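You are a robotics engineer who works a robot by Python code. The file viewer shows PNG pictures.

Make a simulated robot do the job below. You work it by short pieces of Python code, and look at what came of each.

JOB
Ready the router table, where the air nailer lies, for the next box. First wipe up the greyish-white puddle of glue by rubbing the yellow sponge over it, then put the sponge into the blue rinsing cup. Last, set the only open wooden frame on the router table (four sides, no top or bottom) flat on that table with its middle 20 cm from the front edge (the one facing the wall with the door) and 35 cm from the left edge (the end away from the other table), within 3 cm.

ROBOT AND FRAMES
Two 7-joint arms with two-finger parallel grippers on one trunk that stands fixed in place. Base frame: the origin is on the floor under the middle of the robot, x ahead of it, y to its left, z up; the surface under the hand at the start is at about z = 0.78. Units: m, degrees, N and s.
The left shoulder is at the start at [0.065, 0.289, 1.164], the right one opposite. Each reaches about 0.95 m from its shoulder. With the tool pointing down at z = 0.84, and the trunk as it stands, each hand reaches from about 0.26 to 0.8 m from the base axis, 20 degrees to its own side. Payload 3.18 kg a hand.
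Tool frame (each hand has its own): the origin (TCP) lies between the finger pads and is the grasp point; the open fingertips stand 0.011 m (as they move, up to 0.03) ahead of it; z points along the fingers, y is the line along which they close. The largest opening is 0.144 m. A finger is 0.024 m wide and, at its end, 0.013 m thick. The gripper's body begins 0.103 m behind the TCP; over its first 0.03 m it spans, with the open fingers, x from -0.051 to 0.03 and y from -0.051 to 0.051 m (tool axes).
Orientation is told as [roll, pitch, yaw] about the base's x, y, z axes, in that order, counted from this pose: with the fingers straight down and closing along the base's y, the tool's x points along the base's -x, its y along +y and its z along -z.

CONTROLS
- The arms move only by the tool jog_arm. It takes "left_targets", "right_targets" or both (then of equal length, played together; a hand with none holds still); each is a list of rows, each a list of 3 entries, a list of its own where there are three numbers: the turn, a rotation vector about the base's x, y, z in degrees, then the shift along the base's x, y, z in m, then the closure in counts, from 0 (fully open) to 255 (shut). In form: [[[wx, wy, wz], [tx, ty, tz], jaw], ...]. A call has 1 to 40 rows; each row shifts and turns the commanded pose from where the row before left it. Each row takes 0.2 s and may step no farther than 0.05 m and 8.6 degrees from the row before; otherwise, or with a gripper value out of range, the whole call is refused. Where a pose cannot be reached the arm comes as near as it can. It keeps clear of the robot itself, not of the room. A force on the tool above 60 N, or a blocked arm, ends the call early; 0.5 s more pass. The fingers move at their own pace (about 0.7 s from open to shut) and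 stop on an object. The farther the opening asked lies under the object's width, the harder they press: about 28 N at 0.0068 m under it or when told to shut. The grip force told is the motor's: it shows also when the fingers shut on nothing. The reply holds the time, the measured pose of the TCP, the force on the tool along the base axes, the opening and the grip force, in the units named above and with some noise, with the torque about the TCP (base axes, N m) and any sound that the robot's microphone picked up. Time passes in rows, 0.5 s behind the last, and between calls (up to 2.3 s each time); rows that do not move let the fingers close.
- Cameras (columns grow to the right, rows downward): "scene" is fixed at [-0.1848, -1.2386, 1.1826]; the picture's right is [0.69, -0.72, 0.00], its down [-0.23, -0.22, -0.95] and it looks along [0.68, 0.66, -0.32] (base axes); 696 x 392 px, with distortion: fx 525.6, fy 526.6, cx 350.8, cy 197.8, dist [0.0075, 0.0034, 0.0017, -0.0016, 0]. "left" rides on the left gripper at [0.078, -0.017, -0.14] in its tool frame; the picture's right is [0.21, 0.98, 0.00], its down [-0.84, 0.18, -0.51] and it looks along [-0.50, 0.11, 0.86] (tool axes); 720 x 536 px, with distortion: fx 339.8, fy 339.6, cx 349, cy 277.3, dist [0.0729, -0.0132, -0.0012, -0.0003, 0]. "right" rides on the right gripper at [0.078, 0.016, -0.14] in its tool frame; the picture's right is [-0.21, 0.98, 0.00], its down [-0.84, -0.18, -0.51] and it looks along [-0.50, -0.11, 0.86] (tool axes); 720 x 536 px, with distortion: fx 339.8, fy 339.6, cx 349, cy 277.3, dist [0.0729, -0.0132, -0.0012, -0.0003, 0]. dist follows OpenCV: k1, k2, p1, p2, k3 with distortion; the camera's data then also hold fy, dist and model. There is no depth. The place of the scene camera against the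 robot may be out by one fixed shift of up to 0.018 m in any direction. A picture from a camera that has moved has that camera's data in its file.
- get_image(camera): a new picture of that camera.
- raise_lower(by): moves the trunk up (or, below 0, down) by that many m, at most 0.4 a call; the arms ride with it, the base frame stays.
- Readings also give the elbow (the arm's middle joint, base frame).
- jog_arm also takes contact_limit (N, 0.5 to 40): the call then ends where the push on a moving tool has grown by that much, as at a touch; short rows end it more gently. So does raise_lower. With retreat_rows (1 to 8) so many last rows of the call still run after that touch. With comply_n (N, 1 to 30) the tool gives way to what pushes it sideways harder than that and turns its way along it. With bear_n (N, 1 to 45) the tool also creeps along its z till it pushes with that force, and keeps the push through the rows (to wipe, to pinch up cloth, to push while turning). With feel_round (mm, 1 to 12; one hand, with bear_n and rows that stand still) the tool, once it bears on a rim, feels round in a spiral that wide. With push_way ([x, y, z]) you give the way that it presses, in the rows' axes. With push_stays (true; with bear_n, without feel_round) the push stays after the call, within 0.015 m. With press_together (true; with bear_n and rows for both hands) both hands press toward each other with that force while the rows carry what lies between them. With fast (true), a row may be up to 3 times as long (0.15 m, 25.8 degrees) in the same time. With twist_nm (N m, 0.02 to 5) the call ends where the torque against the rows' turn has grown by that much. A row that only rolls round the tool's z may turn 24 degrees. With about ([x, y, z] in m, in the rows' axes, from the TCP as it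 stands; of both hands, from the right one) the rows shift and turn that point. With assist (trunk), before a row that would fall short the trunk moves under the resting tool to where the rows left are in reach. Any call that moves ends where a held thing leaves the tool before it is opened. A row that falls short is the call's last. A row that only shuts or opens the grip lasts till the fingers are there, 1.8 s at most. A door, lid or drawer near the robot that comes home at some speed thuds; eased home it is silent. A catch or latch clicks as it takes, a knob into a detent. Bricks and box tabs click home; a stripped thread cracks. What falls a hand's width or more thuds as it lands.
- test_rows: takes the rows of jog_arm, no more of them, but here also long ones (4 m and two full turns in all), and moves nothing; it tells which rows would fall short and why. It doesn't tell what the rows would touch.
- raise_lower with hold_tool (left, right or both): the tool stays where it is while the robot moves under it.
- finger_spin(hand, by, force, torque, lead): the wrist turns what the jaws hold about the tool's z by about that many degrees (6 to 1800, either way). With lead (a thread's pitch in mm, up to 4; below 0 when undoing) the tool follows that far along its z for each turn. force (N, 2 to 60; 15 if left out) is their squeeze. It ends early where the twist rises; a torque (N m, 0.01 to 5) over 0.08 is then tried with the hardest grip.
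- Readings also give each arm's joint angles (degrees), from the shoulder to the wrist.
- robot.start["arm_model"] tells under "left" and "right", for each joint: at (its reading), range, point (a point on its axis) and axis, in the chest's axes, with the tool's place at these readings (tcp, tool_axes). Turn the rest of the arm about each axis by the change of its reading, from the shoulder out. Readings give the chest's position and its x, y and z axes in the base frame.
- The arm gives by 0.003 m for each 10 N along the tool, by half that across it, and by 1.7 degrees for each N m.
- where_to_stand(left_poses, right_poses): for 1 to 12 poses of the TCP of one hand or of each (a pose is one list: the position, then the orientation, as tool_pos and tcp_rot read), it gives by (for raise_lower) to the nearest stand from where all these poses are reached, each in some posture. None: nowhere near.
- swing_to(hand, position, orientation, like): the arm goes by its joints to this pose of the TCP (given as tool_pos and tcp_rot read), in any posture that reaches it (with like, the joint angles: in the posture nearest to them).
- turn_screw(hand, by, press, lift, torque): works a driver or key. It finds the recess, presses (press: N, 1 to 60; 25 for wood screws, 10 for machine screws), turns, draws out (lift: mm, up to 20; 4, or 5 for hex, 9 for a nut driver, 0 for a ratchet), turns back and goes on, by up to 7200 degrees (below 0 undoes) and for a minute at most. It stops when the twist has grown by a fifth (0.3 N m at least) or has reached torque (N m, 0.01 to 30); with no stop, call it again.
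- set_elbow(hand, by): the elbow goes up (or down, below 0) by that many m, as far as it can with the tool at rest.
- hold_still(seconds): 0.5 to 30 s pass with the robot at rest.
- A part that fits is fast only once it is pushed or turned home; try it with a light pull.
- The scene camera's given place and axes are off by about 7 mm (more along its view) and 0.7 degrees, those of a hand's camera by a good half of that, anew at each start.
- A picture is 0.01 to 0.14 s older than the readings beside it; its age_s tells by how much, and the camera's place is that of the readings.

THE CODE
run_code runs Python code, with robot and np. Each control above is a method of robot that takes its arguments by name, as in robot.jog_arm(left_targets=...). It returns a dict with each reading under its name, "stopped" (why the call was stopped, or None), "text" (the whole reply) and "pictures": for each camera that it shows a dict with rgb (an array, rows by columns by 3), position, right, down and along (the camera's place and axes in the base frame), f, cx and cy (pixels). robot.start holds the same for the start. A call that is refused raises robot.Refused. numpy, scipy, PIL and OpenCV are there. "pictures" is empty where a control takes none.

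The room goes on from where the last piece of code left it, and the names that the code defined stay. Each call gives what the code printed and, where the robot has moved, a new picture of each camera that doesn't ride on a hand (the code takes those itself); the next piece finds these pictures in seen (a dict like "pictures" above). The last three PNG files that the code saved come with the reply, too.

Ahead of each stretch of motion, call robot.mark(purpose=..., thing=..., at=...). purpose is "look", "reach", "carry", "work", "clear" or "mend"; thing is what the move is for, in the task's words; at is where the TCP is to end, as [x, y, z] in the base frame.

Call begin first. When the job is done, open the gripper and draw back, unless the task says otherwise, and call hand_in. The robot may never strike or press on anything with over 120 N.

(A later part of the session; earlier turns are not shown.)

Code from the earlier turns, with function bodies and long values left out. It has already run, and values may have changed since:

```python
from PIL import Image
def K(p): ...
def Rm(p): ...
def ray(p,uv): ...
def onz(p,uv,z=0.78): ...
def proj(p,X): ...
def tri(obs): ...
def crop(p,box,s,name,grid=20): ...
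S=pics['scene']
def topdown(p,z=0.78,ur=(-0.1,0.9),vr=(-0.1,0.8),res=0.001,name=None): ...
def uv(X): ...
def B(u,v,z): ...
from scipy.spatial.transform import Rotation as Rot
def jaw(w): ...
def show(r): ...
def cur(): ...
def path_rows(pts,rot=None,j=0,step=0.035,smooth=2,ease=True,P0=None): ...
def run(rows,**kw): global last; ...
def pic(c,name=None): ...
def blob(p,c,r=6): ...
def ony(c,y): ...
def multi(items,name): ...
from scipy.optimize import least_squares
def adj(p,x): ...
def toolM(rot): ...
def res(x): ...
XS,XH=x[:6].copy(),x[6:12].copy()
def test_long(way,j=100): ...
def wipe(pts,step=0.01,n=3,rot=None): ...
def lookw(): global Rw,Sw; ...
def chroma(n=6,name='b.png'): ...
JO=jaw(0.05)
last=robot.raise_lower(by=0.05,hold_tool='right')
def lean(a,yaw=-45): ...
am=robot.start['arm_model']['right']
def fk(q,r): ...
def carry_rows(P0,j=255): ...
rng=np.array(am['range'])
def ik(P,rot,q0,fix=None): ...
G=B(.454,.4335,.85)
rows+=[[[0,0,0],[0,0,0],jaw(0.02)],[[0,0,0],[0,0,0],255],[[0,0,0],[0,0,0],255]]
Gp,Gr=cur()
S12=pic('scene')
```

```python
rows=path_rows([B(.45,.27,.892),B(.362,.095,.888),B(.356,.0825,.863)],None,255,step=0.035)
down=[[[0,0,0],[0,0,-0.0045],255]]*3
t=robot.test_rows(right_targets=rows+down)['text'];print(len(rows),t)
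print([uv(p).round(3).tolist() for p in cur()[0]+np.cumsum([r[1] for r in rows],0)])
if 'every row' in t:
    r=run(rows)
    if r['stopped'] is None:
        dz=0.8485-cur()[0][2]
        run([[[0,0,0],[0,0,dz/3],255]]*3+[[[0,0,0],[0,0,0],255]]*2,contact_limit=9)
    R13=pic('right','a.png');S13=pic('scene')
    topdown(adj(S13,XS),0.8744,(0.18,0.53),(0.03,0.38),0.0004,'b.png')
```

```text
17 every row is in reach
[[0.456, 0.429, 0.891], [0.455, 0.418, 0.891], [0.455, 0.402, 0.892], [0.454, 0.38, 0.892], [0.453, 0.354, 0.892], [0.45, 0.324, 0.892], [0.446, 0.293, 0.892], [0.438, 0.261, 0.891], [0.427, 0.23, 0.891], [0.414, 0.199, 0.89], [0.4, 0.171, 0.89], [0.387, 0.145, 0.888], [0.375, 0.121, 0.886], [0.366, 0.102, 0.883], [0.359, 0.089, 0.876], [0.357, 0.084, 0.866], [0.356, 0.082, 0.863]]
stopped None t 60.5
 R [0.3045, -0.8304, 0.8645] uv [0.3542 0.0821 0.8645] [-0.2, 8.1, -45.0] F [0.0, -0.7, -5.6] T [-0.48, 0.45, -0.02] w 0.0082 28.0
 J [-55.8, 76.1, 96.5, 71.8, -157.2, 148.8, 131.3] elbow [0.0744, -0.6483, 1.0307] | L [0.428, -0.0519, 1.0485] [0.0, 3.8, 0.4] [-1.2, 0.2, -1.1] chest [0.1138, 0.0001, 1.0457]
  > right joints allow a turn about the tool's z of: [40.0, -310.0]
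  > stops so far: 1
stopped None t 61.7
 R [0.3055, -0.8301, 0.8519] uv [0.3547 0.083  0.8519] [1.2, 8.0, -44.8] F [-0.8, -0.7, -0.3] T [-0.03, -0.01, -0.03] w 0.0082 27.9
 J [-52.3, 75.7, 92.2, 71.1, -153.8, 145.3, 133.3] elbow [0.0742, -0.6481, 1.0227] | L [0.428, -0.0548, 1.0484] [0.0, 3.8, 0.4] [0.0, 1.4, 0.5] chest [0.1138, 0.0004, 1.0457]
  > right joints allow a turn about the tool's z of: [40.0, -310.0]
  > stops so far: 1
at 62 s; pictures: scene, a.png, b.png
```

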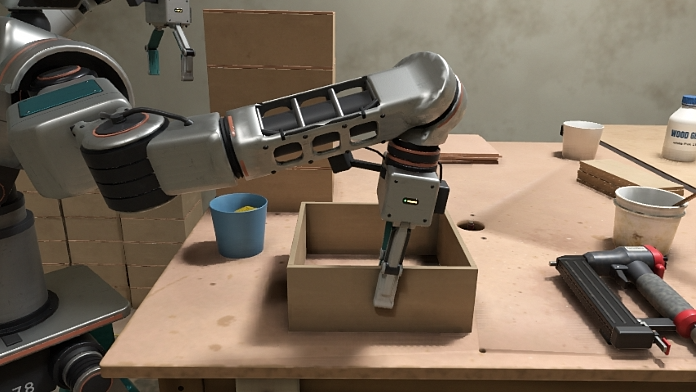

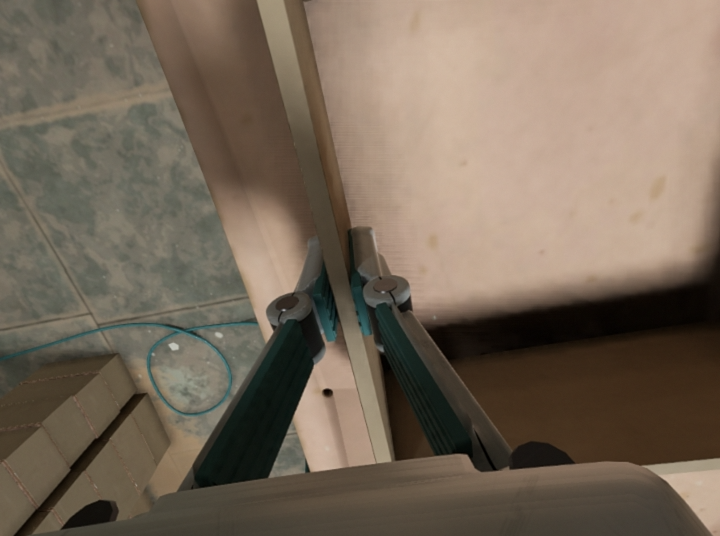

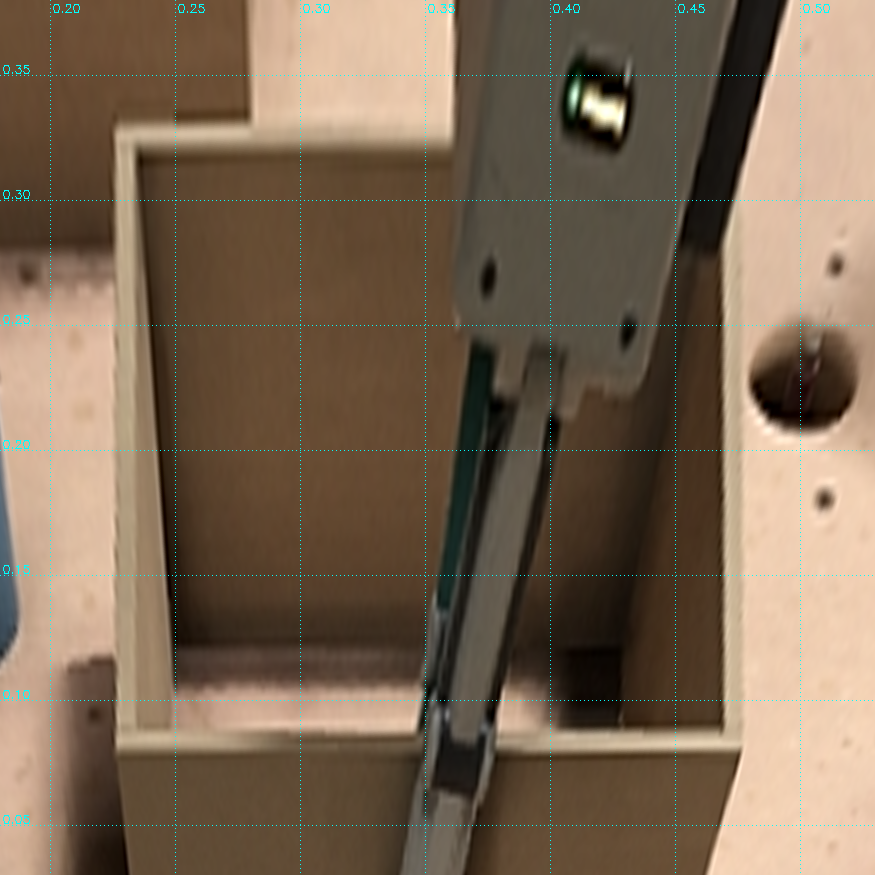

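```python
ok=None
for a,E in ((-8,B(.355,.083,.99)),(-14,B(.355,.083,.99)),(-14,B(.355,.083,.97)),(-20,B(.355,.083,.97))):
    up=path_rows([E],lean(a),0,step=0.035)
    rows=[[[0,0,0],[0,0,0],jaw(0.04)]]+up
    t=robot.test_rows(right_targets=rows)['text'];print(a,len(rows),t[:150])
    if 'every row' in t: ok=rows;break
if ok:
    robot.mark(purpose='clear',thing='open wooden frame',at=E.tolist())
    run(ok)
    R14=pic('right','a.png');S14=pic('scene')
    topdown(adj(S14,XS),0.8744,(0.18,0.53),(0.03,0.38),0.0004,'b.png')
    Image.fromarray(np.vstack([S['rgb'],S14['rgb']]).astype(np.uint8)).resize((1044,1176),Image.LANCZOS).save('c.png')
```

```text
-8 7 every row is in reach
stopped None t 65.3
 R [0.3046, -0.8305, 0.9859] uv [0.3543 0.0821 0.9859] [-0.8, -8.2, -45.1] F [-0.1, 0.3, 0.5] T [0.0, 0.01, 0.02] w 0.144 0.0
 J [-66.0, 72.1, 122.9, 81.8, -164.8, 154.5, 129.9] elbow [0.0463, -0.6434, 1.0562] | L [0.429, -0.0522, 1.0494] [0.0, 3.8, 0.4] [-0.7, 0.4, -0.5] chest [0.114, 0.0005, 1.0454]
  > right joints allow a turn about the tool's z of: [40.0, -300.0]
  > stops so far: 1
at 65 s; pictures: scene, a.png, b.png, c.png
```

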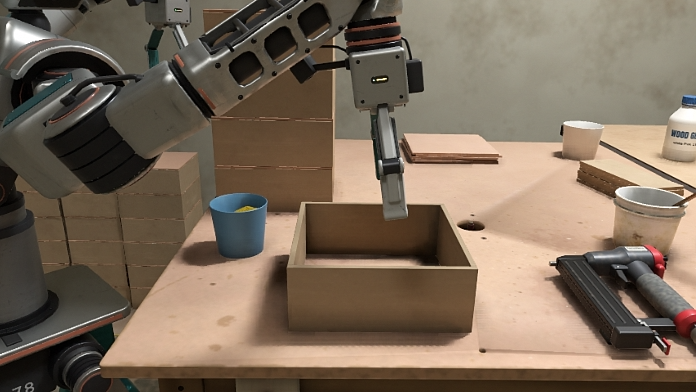

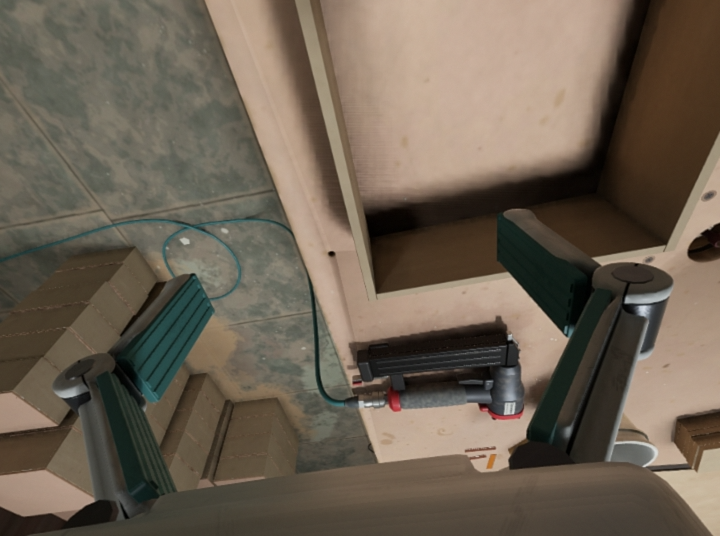

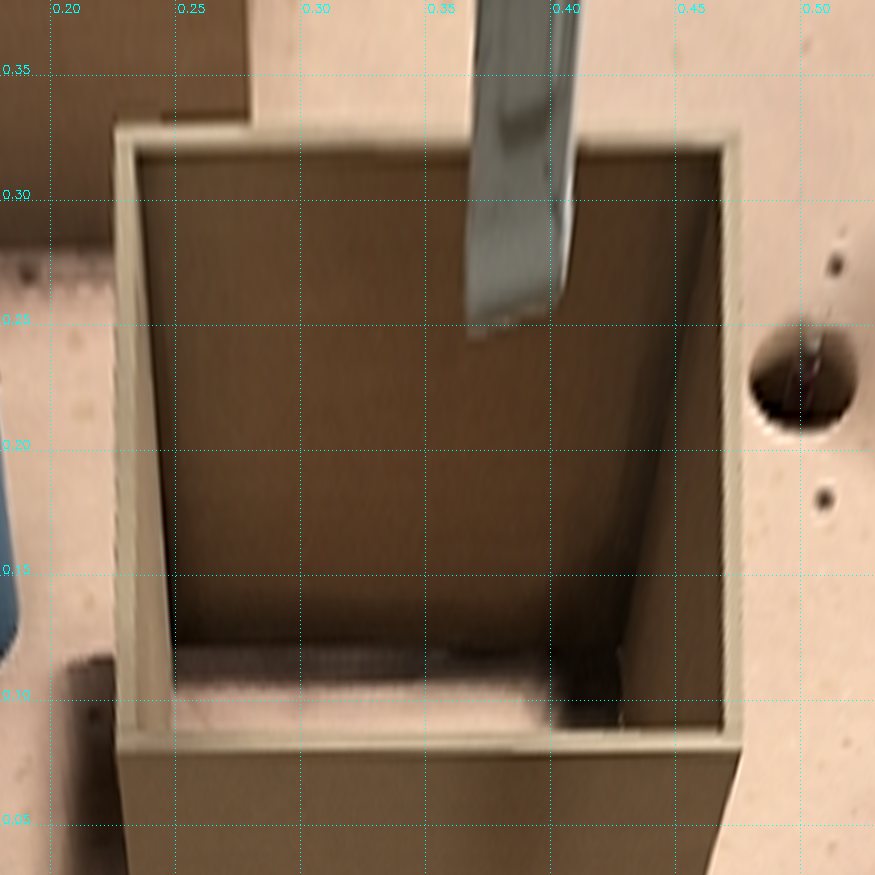

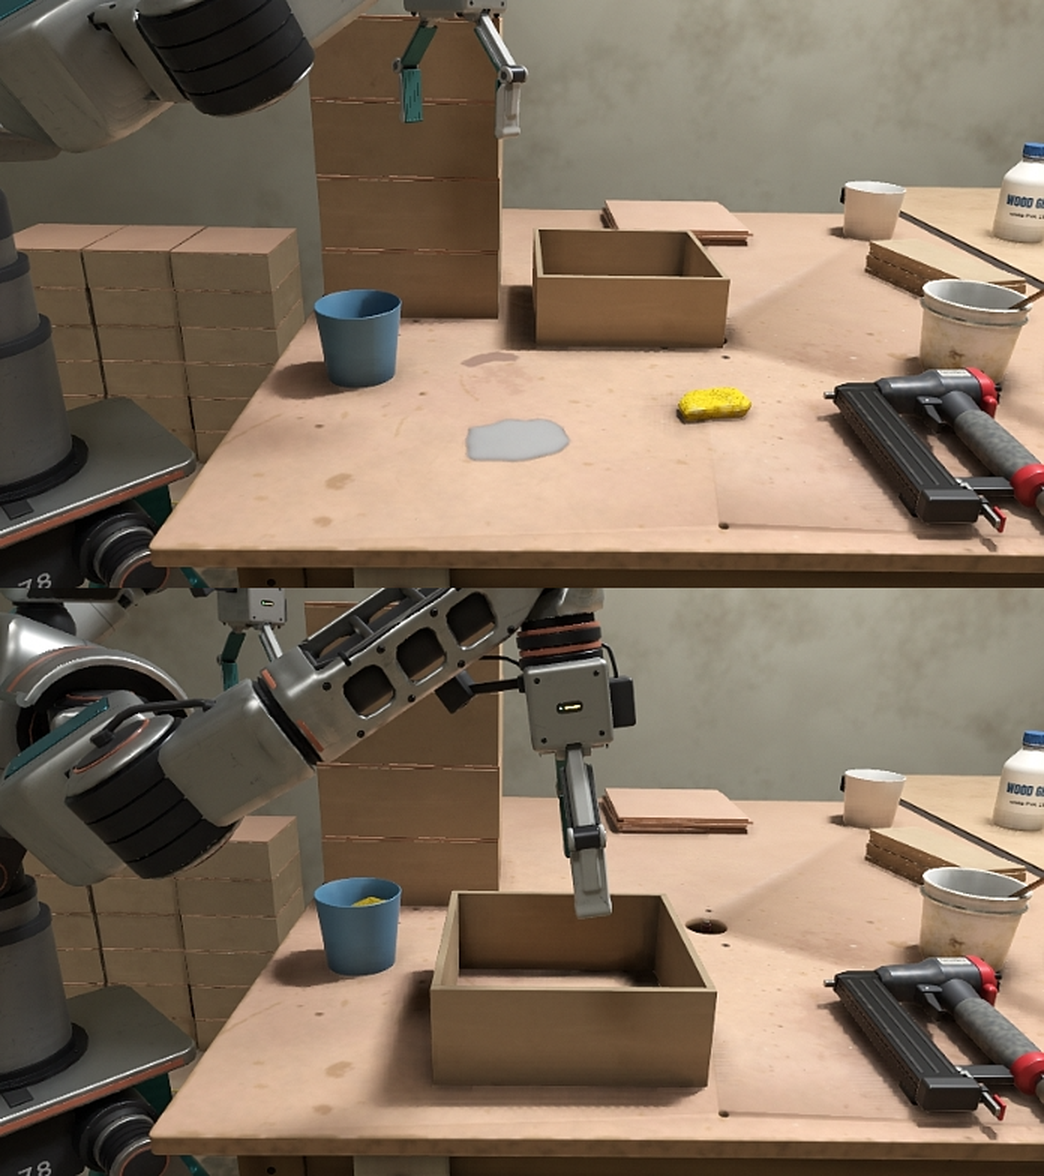

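Request:
hand_in()

```text
Handed in.
```

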